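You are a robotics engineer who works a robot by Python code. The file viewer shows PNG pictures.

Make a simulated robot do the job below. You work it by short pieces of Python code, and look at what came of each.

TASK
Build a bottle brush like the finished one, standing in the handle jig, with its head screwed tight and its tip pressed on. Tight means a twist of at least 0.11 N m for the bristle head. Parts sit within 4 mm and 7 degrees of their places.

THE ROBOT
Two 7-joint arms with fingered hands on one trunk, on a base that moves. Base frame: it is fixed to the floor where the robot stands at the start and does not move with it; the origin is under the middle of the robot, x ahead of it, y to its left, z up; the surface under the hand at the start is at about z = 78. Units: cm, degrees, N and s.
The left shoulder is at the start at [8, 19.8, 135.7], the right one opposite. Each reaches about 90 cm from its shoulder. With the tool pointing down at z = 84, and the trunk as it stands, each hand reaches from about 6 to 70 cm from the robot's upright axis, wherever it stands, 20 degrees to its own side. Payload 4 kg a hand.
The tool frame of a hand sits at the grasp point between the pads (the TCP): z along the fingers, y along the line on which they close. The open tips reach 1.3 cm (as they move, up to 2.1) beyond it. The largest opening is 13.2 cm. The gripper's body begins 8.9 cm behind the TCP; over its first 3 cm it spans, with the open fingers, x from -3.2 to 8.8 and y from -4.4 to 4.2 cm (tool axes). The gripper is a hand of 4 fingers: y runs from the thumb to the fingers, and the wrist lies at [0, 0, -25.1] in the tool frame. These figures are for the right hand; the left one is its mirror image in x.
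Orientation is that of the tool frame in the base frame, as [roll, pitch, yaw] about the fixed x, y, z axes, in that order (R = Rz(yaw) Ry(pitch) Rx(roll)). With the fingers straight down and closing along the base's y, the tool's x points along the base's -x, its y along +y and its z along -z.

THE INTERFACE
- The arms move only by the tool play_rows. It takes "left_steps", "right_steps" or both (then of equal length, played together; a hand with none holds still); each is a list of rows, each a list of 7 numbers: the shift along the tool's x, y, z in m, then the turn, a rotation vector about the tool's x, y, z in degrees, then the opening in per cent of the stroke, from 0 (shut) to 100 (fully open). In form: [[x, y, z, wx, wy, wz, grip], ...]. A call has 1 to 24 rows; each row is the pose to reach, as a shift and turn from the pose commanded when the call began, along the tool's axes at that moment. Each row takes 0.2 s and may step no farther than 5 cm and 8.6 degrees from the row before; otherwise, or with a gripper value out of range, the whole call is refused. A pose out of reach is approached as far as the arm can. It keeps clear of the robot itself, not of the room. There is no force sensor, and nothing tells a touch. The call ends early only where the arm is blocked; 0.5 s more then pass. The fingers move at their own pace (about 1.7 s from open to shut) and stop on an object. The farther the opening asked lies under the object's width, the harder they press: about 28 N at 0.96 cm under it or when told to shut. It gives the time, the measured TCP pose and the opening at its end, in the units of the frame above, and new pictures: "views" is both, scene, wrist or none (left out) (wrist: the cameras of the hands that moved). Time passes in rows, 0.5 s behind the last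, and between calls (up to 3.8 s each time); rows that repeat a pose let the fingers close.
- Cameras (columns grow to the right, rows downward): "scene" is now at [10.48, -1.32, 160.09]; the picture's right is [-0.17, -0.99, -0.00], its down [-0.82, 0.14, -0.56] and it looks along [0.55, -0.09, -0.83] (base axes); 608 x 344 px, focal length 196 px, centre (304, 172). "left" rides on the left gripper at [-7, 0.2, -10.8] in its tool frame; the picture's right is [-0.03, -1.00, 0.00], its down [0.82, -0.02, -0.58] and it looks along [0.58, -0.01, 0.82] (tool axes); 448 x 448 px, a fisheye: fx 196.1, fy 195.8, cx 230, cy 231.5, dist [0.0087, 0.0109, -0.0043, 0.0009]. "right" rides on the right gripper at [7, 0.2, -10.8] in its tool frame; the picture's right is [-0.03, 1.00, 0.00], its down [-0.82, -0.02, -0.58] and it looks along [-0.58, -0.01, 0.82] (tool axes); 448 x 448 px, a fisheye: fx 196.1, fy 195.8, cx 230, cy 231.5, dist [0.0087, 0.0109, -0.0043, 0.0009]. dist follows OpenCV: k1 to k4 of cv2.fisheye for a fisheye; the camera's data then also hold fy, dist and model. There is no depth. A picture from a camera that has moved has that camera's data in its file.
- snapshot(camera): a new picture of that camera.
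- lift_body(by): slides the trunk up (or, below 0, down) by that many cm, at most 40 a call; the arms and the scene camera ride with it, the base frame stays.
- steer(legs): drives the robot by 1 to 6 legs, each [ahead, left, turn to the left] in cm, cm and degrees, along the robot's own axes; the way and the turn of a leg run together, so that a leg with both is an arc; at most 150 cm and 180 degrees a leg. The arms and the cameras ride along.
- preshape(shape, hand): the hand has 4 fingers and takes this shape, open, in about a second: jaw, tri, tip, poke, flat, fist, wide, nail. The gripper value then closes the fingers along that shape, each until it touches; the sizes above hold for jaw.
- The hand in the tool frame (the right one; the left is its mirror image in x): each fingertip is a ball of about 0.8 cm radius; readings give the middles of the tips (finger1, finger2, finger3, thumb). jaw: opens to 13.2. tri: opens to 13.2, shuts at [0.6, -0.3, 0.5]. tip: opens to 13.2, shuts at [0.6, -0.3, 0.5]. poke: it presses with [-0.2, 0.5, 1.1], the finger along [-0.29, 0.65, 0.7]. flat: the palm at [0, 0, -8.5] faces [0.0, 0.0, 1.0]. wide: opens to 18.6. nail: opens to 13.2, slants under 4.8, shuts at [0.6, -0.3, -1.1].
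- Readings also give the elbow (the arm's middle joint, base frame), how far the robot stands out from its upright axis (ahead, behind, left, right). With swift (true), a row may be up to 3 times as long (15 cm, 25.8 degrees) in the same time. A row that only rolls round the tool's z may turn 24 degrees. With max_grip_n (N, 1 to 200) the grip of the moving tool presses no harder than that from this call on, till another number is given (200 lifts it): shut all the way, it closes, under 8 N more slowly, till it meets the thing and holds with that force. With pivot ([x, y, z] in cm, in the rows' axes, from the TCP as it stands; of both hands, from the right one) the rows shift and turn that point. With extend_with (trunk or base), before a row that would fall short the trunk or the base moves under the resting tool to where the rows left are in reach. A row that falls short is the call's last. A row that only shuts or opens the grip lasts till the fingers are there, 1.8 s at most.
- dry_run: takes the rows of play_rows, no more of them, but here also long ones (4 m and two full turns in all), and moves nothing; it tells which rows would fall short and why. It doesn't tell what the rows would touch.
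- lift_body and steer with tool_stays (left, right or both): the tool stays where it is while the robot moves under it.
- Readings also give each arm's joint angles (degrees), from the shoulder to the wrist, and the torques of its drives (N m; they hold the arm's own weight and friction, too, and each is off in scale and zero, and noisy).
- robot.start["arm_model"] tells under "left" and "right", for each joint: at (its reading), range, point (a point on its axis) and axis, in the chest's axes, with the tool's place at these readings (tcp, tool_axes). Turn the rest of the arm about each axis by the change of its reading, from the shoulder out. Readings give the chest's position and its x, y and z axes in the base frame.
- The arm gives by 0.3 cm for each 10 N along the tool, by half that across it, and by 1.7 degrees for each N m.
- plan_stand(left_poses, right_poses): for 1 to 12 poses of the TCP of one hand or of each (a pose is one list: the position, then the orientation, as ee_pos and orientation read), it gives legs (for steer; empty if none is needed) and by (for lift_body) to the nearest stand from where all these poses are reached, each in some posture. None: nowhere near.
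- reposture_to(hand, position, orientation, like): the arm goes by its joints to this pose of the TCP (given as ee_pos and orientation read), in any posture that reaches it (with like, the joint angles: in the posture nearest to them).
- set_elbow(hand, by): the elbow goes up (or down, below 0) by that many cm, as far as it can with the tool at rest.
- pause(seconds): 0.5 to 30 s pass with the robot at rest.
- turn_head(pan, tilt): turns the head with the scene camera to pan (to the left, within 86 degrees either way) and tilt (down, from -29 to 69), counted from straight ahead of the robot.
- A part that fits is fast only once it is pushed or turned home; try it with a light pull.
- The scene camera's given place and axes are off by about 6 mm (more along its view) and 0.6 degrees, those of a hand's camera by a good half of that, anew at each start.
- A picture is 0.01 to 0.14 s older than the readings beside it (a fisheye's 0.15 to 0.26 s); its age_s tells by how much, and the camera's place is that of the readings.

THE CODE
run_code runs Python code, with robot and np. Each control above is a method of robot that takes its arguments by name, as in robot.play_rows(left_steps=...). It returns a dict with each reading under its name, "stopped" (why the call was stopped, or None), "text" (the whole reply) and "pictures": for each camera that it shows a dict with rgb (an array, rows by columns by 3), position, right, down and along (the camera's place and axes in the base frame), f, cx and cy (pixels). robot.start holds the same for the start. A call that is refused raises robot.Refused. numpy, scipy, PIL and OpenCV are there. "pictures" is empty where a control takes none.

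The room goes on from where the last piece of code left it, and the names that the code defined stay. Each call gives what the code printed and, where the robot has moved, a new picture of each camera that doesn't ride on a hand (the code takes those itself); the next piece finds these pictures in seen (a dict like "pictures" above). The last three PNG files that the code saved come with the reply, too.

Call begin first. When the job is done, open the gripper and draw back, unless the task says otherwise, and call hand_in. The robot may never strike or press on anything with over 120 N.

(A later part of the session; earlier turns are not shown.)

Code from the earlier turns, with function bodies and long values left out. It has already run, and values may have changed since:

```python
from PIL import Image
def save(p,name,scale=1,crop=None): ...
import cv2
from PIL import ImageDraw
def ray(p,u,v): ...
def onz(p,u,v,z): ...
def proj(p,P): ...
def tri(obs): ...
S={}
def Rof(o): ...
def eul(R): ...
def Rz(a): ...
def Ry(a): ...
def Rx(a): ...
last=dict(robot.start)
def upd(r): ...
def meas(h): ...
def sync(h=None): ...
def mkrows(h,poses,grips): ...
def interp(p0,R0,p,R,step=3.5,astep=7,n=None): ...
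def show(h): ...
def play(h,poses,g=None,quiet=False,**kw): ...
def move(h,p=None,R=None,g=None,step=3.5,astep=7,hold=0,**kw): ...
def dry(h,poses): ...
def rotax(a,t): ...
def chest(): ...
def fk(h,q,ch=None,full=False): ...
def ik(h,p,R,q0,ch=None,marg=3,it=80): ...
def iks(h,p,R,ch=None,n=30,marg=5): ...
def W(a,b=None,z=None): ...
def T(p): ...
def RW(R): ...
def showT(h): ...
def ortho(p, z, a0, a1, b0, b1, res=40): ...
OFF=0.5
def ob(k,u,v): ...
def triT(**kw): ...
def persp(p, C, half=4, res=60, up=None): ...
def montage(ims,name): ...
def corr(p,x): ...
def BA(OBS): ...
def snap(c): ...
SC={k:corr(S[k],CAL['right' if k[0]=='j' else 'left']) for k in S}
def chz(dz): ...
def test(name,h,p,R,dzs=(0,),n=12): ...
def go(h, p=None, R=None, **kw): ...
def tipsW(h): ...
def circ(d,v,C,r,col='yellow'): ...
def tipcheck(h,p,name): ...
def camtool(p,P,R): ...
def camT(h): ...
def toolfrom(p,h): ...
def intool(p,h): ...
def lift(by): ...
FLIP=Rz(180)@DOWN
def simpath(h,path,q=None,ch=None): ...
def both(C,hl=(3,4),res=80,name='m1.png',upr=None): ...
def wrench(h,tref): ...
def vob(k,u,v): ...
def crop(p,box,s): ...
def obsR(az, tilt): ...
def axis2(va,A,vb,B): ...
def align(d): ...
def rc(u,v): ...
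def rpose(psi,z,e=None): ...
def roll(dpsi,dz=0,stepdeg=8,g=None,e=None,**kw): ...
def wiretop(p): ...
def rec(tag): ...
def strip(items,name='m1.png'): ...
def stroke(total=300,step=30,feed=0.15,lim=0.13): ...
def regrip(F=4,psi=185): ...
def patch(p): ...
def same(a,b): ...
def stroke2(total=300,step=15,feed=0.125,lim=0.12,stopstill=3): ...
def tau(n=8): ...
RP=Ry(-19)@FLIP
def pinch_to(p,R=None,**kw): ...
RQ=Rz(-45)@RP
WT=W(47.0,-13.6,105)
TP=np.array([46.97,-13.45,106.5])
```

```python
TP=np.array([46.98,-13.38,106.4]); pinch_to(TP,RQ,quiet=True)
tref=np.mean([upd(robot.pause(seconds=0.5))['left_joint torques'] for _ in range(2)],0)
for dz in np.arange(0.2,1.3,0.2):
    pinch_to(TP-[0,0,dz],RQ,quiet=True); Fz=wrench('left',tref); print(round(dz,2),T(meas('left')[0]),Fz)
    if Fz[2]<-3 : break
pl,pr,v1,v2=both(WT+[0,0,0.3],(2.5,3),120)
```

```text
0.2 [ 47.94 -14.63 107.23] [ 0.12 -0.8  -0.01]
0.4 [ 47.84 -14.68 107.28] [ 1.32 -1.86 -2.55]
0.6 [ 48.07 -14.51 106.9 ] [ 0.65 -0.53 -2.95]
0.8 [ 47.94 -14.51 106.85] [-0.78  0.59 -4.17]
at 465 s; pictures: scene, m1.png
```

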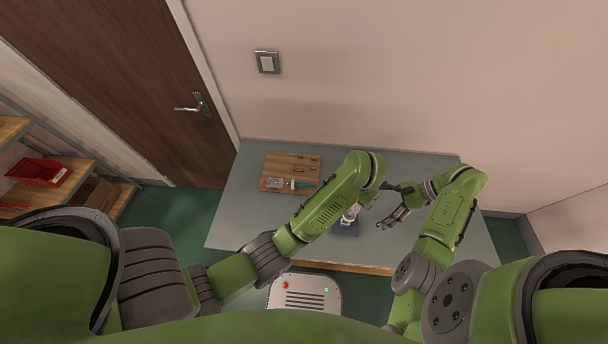

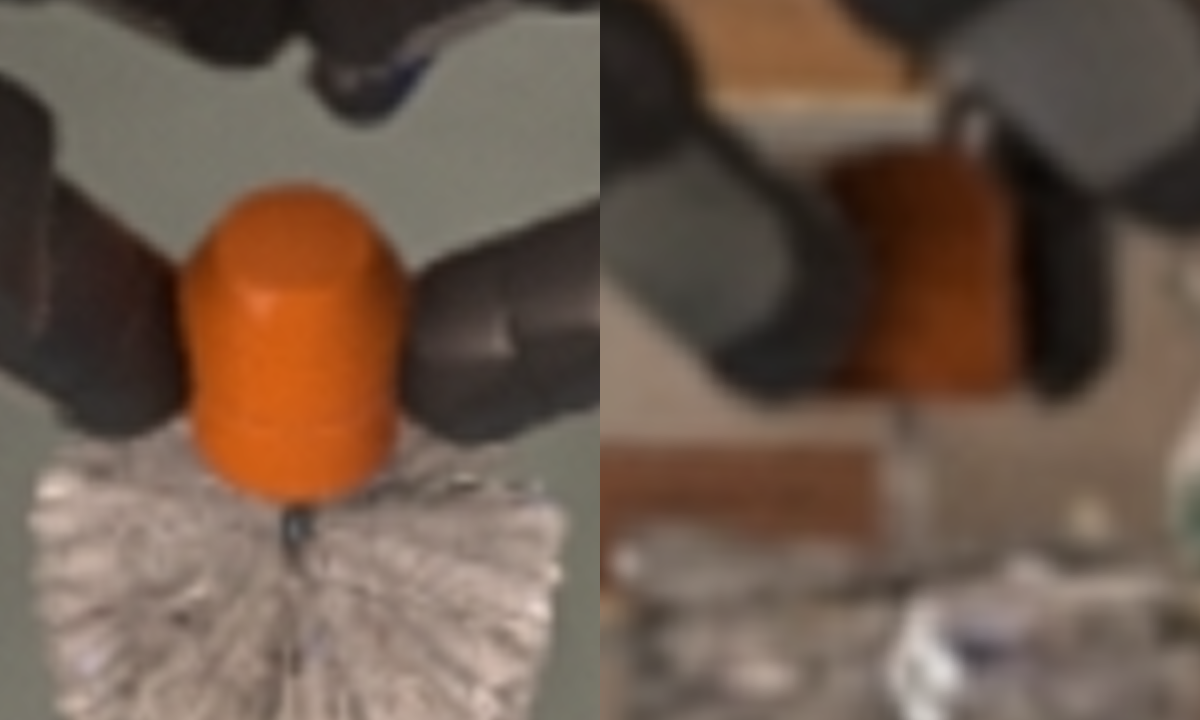

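```python
montage([ortho(S['g1'],81.78,61,66.5,21,29,90),ortho(SC['a4'],81.78,61,66.5,21,29,90)],'o1.png')
ortho(SC['a4'],81.78,60,67,-1,28,44).save('o2.png')
move('left',g=0,hold=3,max_grip_n=22); print(wrench('left',tref),last['left_fingertips'])
for dz in np.arange(1.0,2.1,0.2):
    pinch_to(TP-[0,0,dz],RQ,quiet=True); Fz=wrench('left',tref); print(round(dz,2),T(meas('left')[0]),Fz)
    if Fz[2]<-16 : break
pl,pr,v1,v2=both(WT+[0,0,0.3],(2.5,3),120)
```

```text
left t 465.7 pos [ 40.48 -29.59 106.73] ori [-179.9  -19.   -64.4] open 0.99 err [-0.07  0.07  0.05] [ 0.04 -0.09  0.03] q [-48.9, -7.0, 54.1, 78.3, 128.0, 135.3, 42.7]
[-0.68  0.74 -2.88] [[-1.76, 1.4, 0.43], [1.76, 0.48, 0.28], [1.83, -0.55, 0.32], [-1.77, -1.25, 0.43]]
1.0 [ 48.03 -14.49 106.69] [ 0.66 -1.   -5.32]
1.2 [ 48.02 -14.51 106.61] [-1.12  2.58 -5.28]
1.4 [ 47.93 -14.41 106.45] [-1.11  1.94 -6.99]
1.6 [ 48.11 -14.46 106.2 ] [-2.16  1.88 -4.56]
1.8 [ 47.9  -14.46 106.05] [ 1.22  0.04 -7.6 ]
2.0 [ 47.91 -14.6  106.01] [-0.18  0.64 -9.27]
at 469 s; pictures: scene, o1.png, o2.png, m1.png
```

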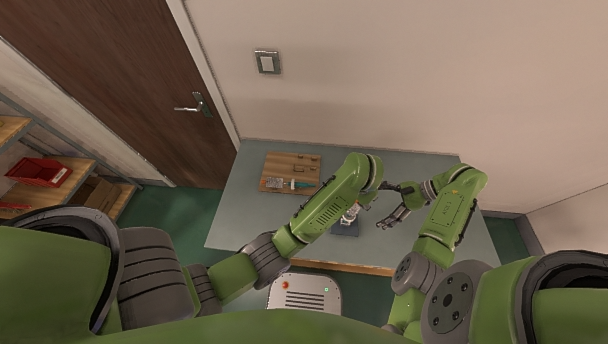

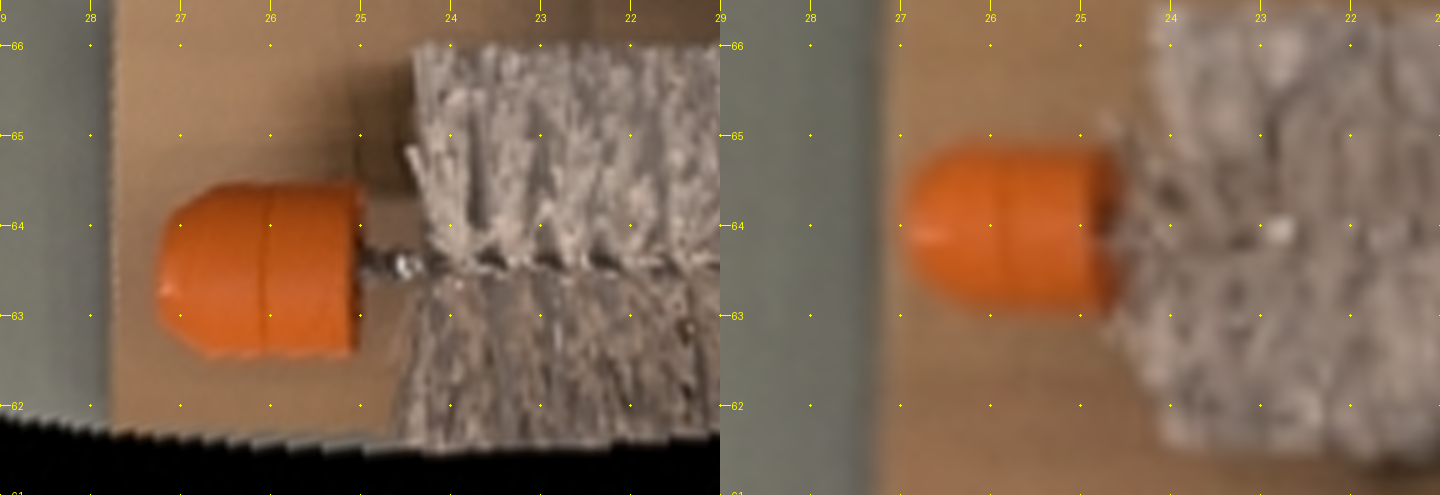

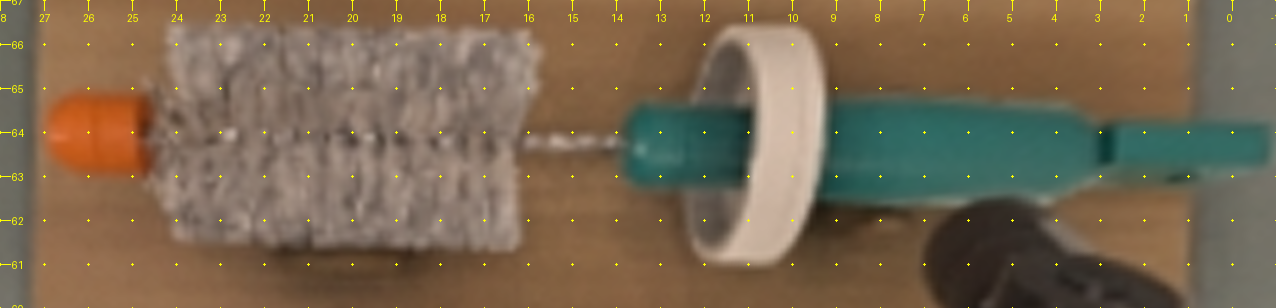

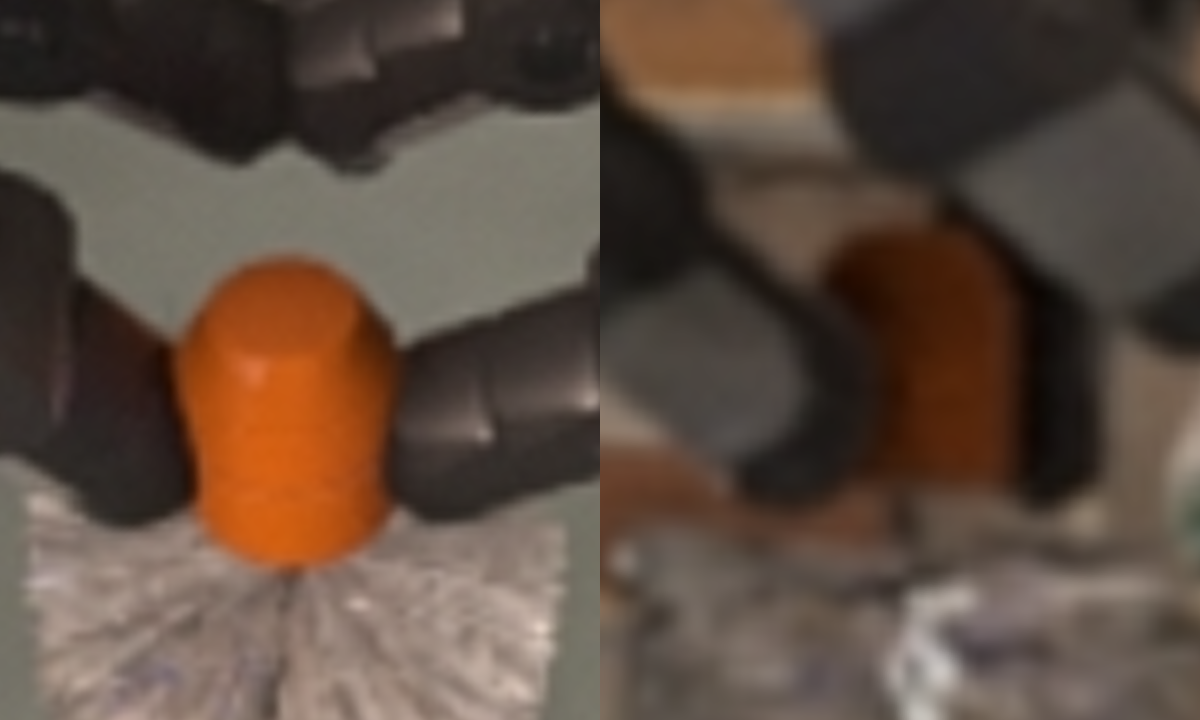

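```python
ims=[persp(pr,WT+[0,0,0.3],(1.6,2.5),110)]; pr0=pr
for dz in np.arange(2.2,3.1,0.2):
    pinch_to(TP-[0,0,dz],RQ,quiet=True); Fz=wrench('left',tref); print(round(dz,2),T(meas('left')[0]),Fz)
    q=dict(pr0); q['rgb']=snap('right')['rgb']; ims.append(persp(q,WT+[0,0,0.3],(1.6,2.5),110))
    if Fz[2]<-17 : break
DZ=dz
montage(ims,'m1.png'); save(snap('left'),'left.png',5,(160,140,300,280))
```

```text
2.2 [ 48.03 -14.47 105.87] [  0.44  -0.23 -11.55]
2.4 [ 48.01 -14.38 105.78] [  0.59   0.65 -13.4 ]
2.6 [ 47.97 -14.51 105.87] [  0.78  -0.92 -16.13]
2.8 [ 47.87 -14.5  105.58] [ -0.81   1.46 -16.7 ]
3.0 [ 47.87 -14.55 105.54] [ -1.76   3.57 -18.91]
at 472 s; pictures: scene, left.png
```

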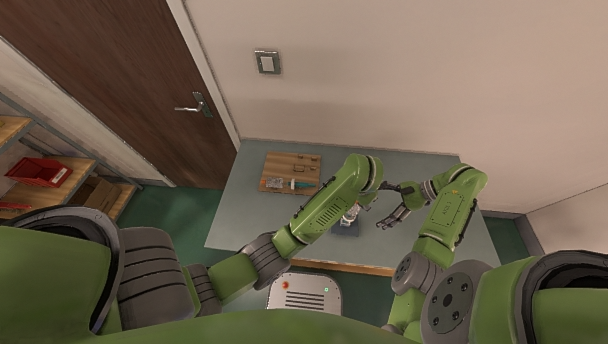

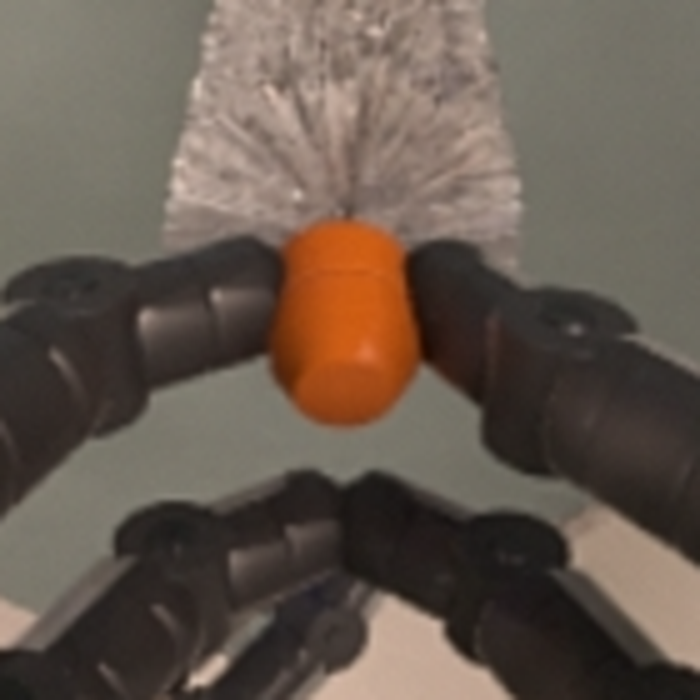

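```python
M=[]
for v in ims:
    im=Image.fromarray(np.clip(v['rgb']*1.5,0,255).astype(np.uint8)).resize((240,375)); d=ImageDraw.Draw(im)
    for y in range(0,375,25): d.line([(0,y),(12,y)],fill='yellow')
    M.append(im)
montage(M,'m2.png')
```

```text
at 472 s; pictures: m2.png
```

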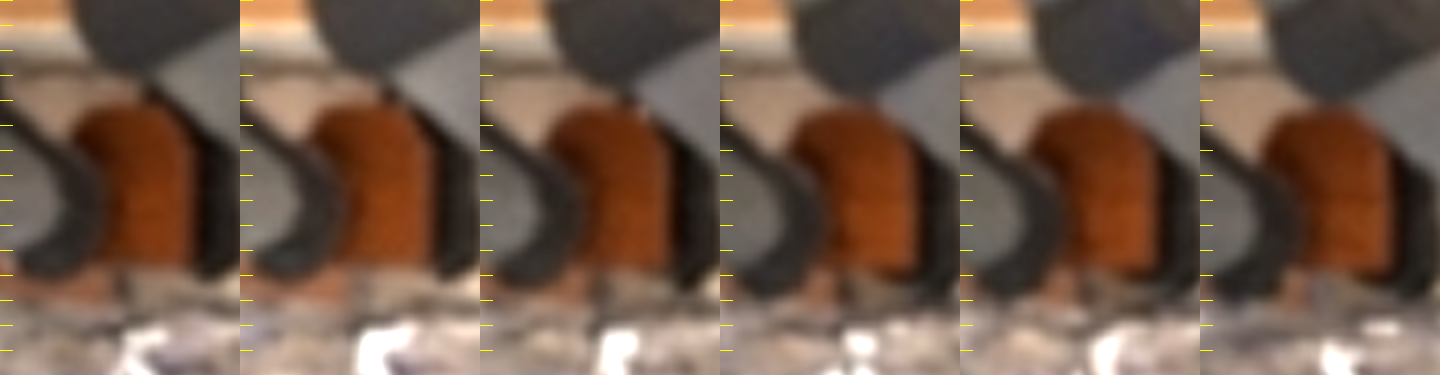

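```python
def side():
    q=dict(pr0); q['rgb']=snap('right')['rgb']; return persp(q,W(47,-13.6,95),(4,15),30)
ims=[side()]
for dz in [2.5,2.0,1.6,1.2,0.9]:
    pinch_to(TP-[0,0,dz],RQ,quiet=True,step=0.25); Fz=wrench('left',tref); print(round(dz,2),T(meas('left')[0]),Fz); ims.append(side())
montage(ims,'m2.png')
```

```text
2.5 [ 47.87 -14.52 105.57] [ -1.64   3.38 -10.71]
2.0 [ 47.89 -14.42 105.86] [-1.77  1.67 -4.8 ]
1.6 [ 47.85 -14.37 105.77] [-2.26  2.04  0.93]
1.2 [ 47.93 -14.32 106.32] [-0.21  0.91  0.67]
0.9 [ 48.04 -14.49 106.54] [-0.08 -0.18  0.4 ]
at 475 s; pictures: scene, m2.png
```

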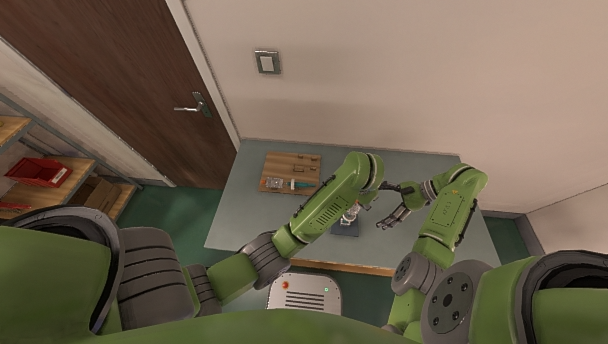

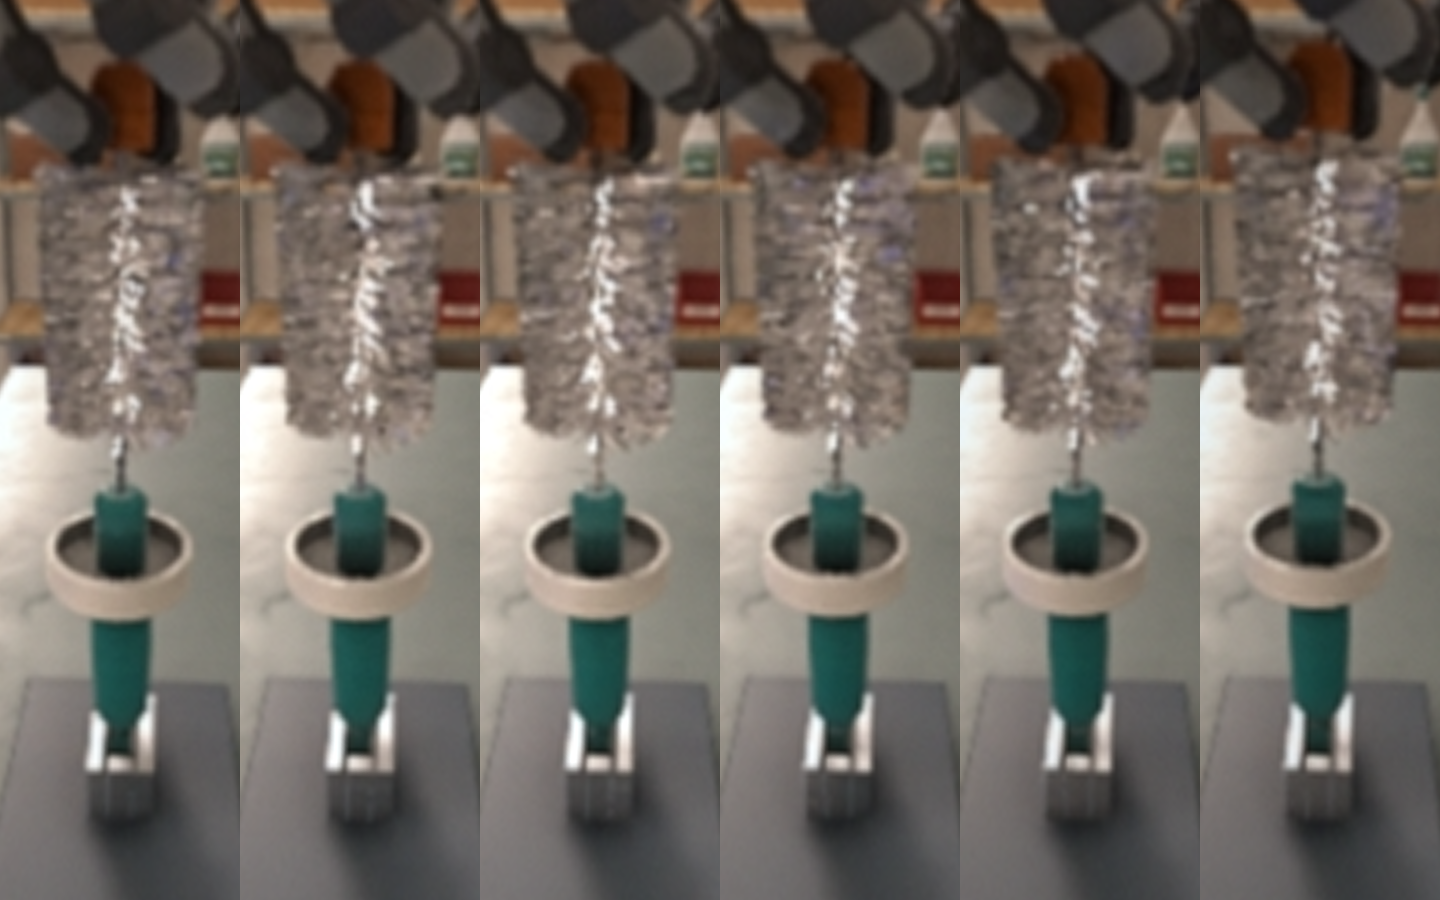

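```python
for dz in [1.3,1.7,2.1,1.7]:
    pinch_to(TP-[0,0,dz],RQ,quiet=True,step=0.25); Fz=wrench('left',tref); print(round(dz,2),T(meas('left')[0]),Fz)
move('left',g=35,hold=2)
pinch_to(TP+[0,0,4],RQ,step=1.2)
ims=[ims[0],side()]
pinch_to((50,2,111),Rz(-35)@RP,g=100)
ims.append(side()); montage(ims,'m2.png')
```

```text
1.3 [ 47.94 -14.51 106.12] [-1.33  1.11  1.36]
1.7 [ 47.9  -14.52 105.91] [ 0.92 -0.66 -3.84]
2.1 [ 48.   -14.4  105.85] [ 1.02 -0.45 -7.7 ]
1.7 [ 47.98 -14.39 105.9 ] [-2.2   2.51 -1.29]
left t 480.4 pos [ 40.44 -29.5  105.82] ori [-179.9  -18.9  -64.4] open 4.68 err [-0.11  0.16  0.04] [ 0.13 -0.04  0.03] q [-48.9, -7.0, 52.1, 79.3, 129.4, 133.4, 44.0]
left t 481.9 pos [ 40.48 -29.58 111.5 ] ori [-179.9  -18.9  -64.4] open 4.68 err [-0.07  0.08  0.02] [ 0.13 -0.04  0.03] q [-49.0, -6.4, 62.6, 74.3, 120.6, 145.2, 35.3]
left t 483.4 pos [ 48.68 -16.09 112.16] ori [179.6 -19.  -54.5] open 13.14 err [-0.07 -0.08  0.08] [-0.22  0.31 -0.23] q [-28.4, -26.0, 73.5, 84.9, 120.8, 150.0, 22.9]
at 483 s; pictures: scene, m2.png
```

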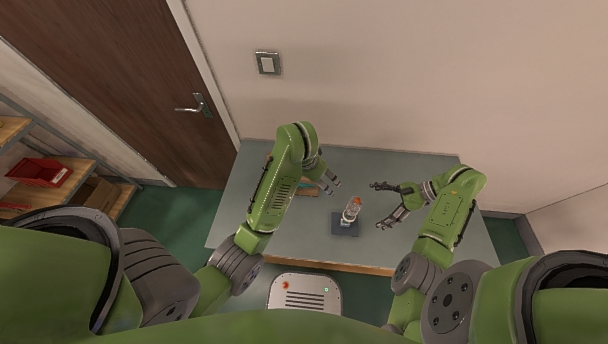

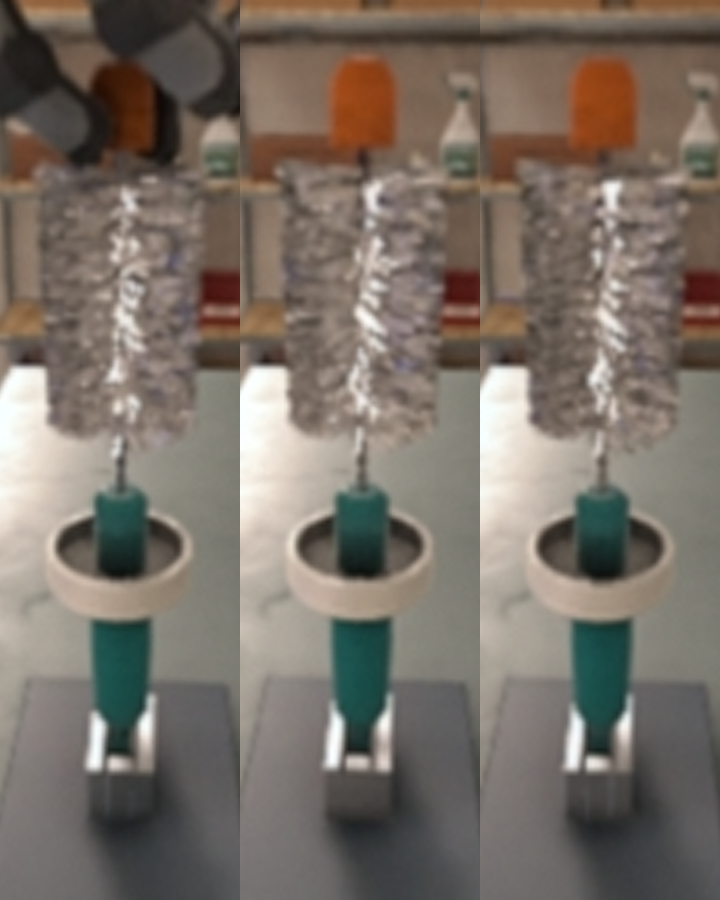

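```python
go('right',(47.3,-27,93),obsR(92,45))
pr=snap('right')
def vortho(p,res=44):
    Z,A=np.meshgrid(np.arange(108,78,-1/res),np.arange(43,51,1/res),indexing='ij')
    P=W(np.stack([A,np.full_like(A,-13.6),Z],-1)); uv=proj(p,P).astype(np.float32)
    im=Image.fromarray(cv2.remap(p['rgb'].astype(np.uint8),uv[...,0]-OFF,uv[...,1]-OFF,cv2.INTER_CUBIC)).rotate(90,expand=True); d=ImageDraw.Draw(im)
    for z in range(79,108): x=(108-z)*res; d.line([(x,0),(x,10)],fill='yellow'); d.text((x-8,12),str(z),fill='yellow')
    return im
A_=vortho(pr)
go('left',(62,13,98),Rz(0)@Ry(-5)@FLIP)
go('left',(69,13,95),Rz(0)@Ry(-5)@FLIP)
pl=snap('left'); B_=ortho(pl,81.78,60,68,-1.8,28.2,44)
M=Image.new('RGB',(A_.width,A_.height+B_.height)); M.paste(A_,(0,0)); M.paste(B_,(0,A_.height)); M.save('cmp.png'); save(pl,'left.png',2)
```

```text
right t 484.6 pos [ 35.58 -41.12  93.07] ori [-179.7   45.1 -107.3] open 13.14 err [-0.07  0.06  0.07] [ 0.03 -0.23 -0.11] q [39.8, -13.1, 62.1, 36.3, 152.6, 151.5, -98.5]
left t 486.6 pos [62.81 -8.33 97.99] ori [-179.9   -4.9  -19.6] open 13.15 err [ 0.01  0.   -0.01] [ 0.13  0.06 -0.19] q [-10.4, 1.4, 42.9, 66.9, 128.8, 134.9, 49.7]
left t 487.8 pos [ 69.4  -10.69  94.93] ori [-179.8   -4.9  -19.6] open 13.15 err [-0.   -0.03 -0.07] [ 0.22  0.03 -0.18] q [-9.2, 20.4, 27.7, 53.7, 138.5, 119.6, 58.2]
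at 488 s; pictures: scene, cmp.png, left.png
```

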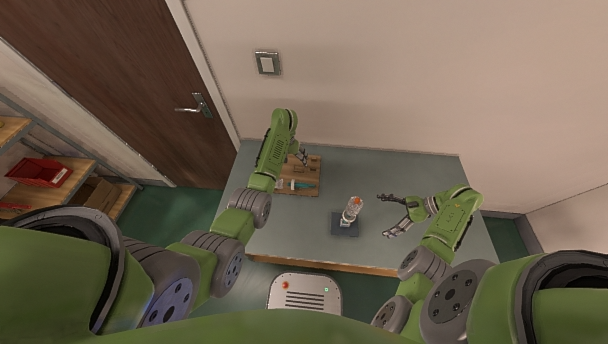

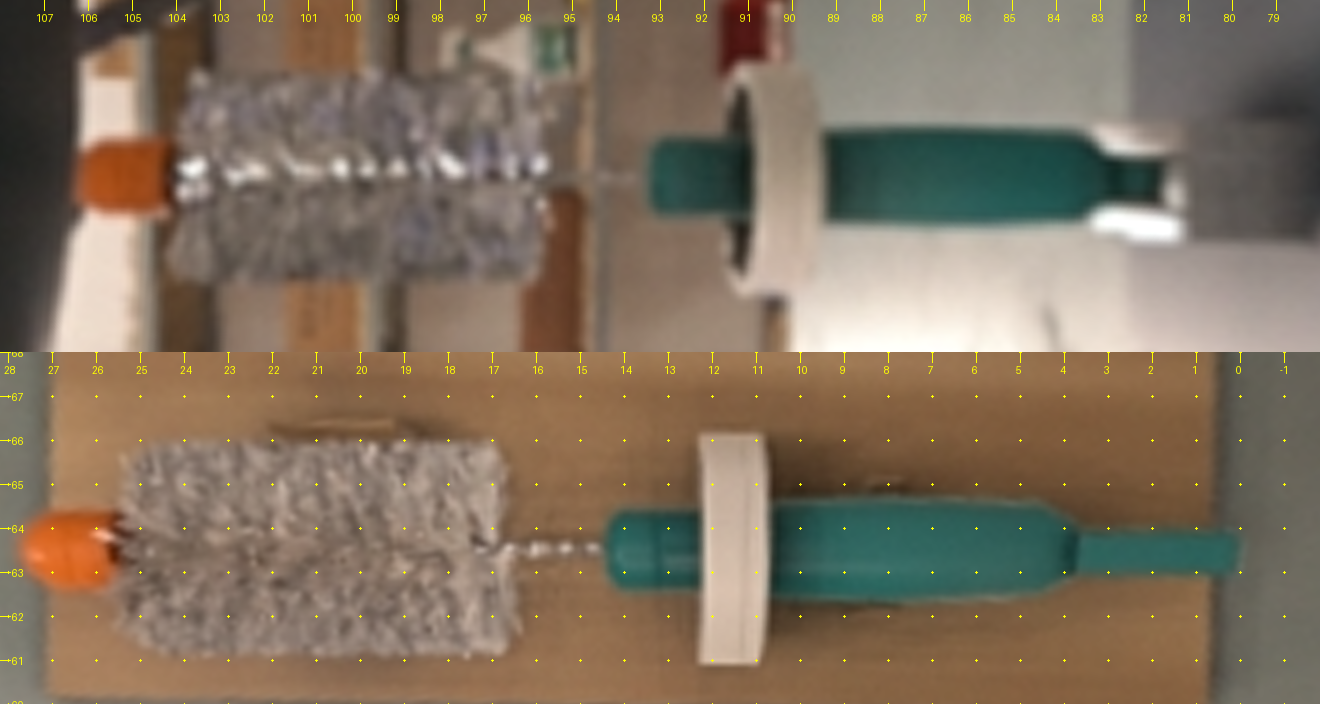

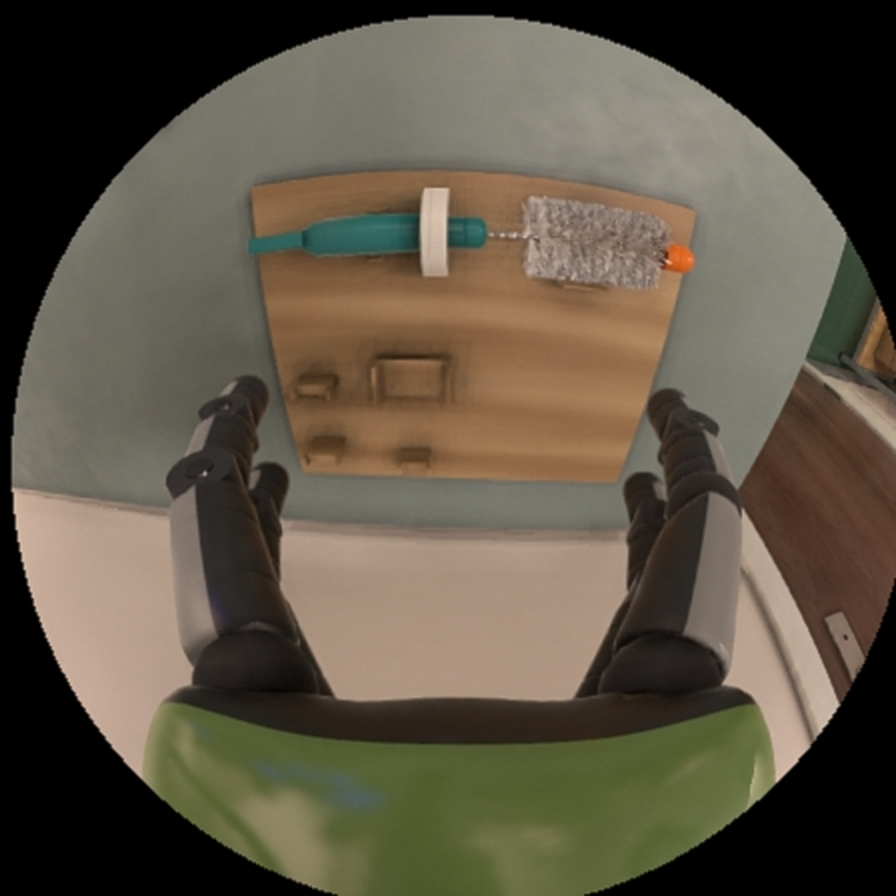

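```python
go('left',(58,22,103),Ry(-10)@FLIP)
go('right',(50,-35,98),obsR(92,40))
upd(robot.pause(seconds=3))
pr=snap('right'); Image.fromarray(persp(pr,W(47,-13.6,93),(13,17),26)['rgb']).save('final.png')
print(last['left_opening'],last['right_opening'])
```

```text
left t 489.3 pos [ 62.25   1.45 102.76] ori [179.9 -10.  -19.7] open 13.15 err [ 0.24 -0.04 -0.24] [-0.09  0.03 -0.32] q [1.3, -14.4, 55.8, 79.3, 123.9, 143.4, 32.0]
right t 490.4 pos [ 35.52 -49.73  98.09] ori [-179.4   40.3 -107.3] open 13.14 err [-0.02 -0.11  0.09] [ 0.15 -0.53 -0.29] q [43.8, 0.8, 66.1, 22.1, 142.0, 157.8, -107.3]
13.15 13.14
at 493 s; pictures: scene, final.png
```

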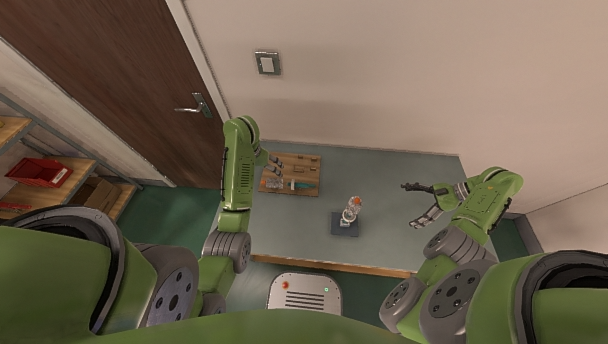

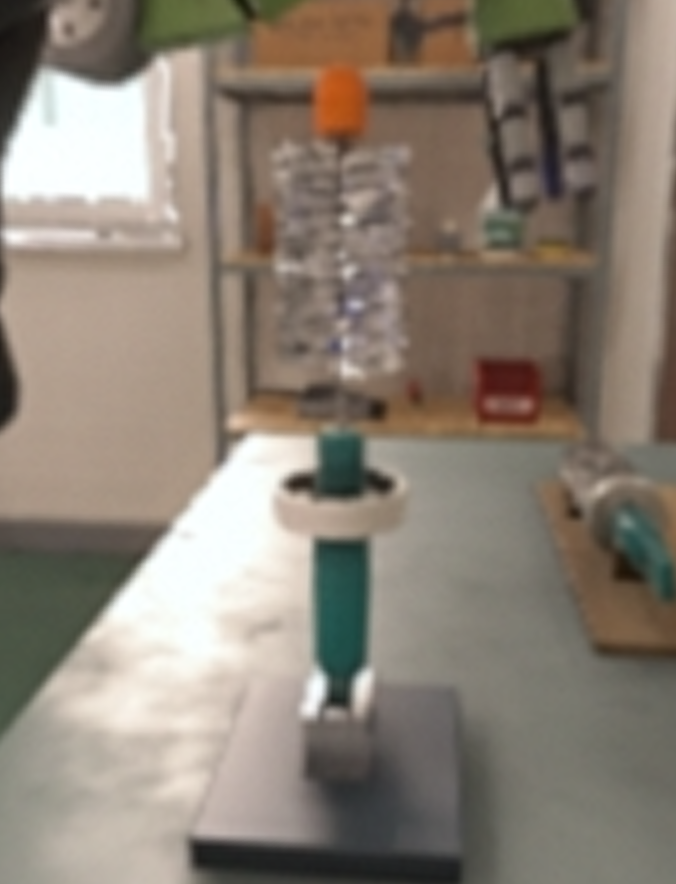

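Request:
hand_in()

```text
Handed in.
```

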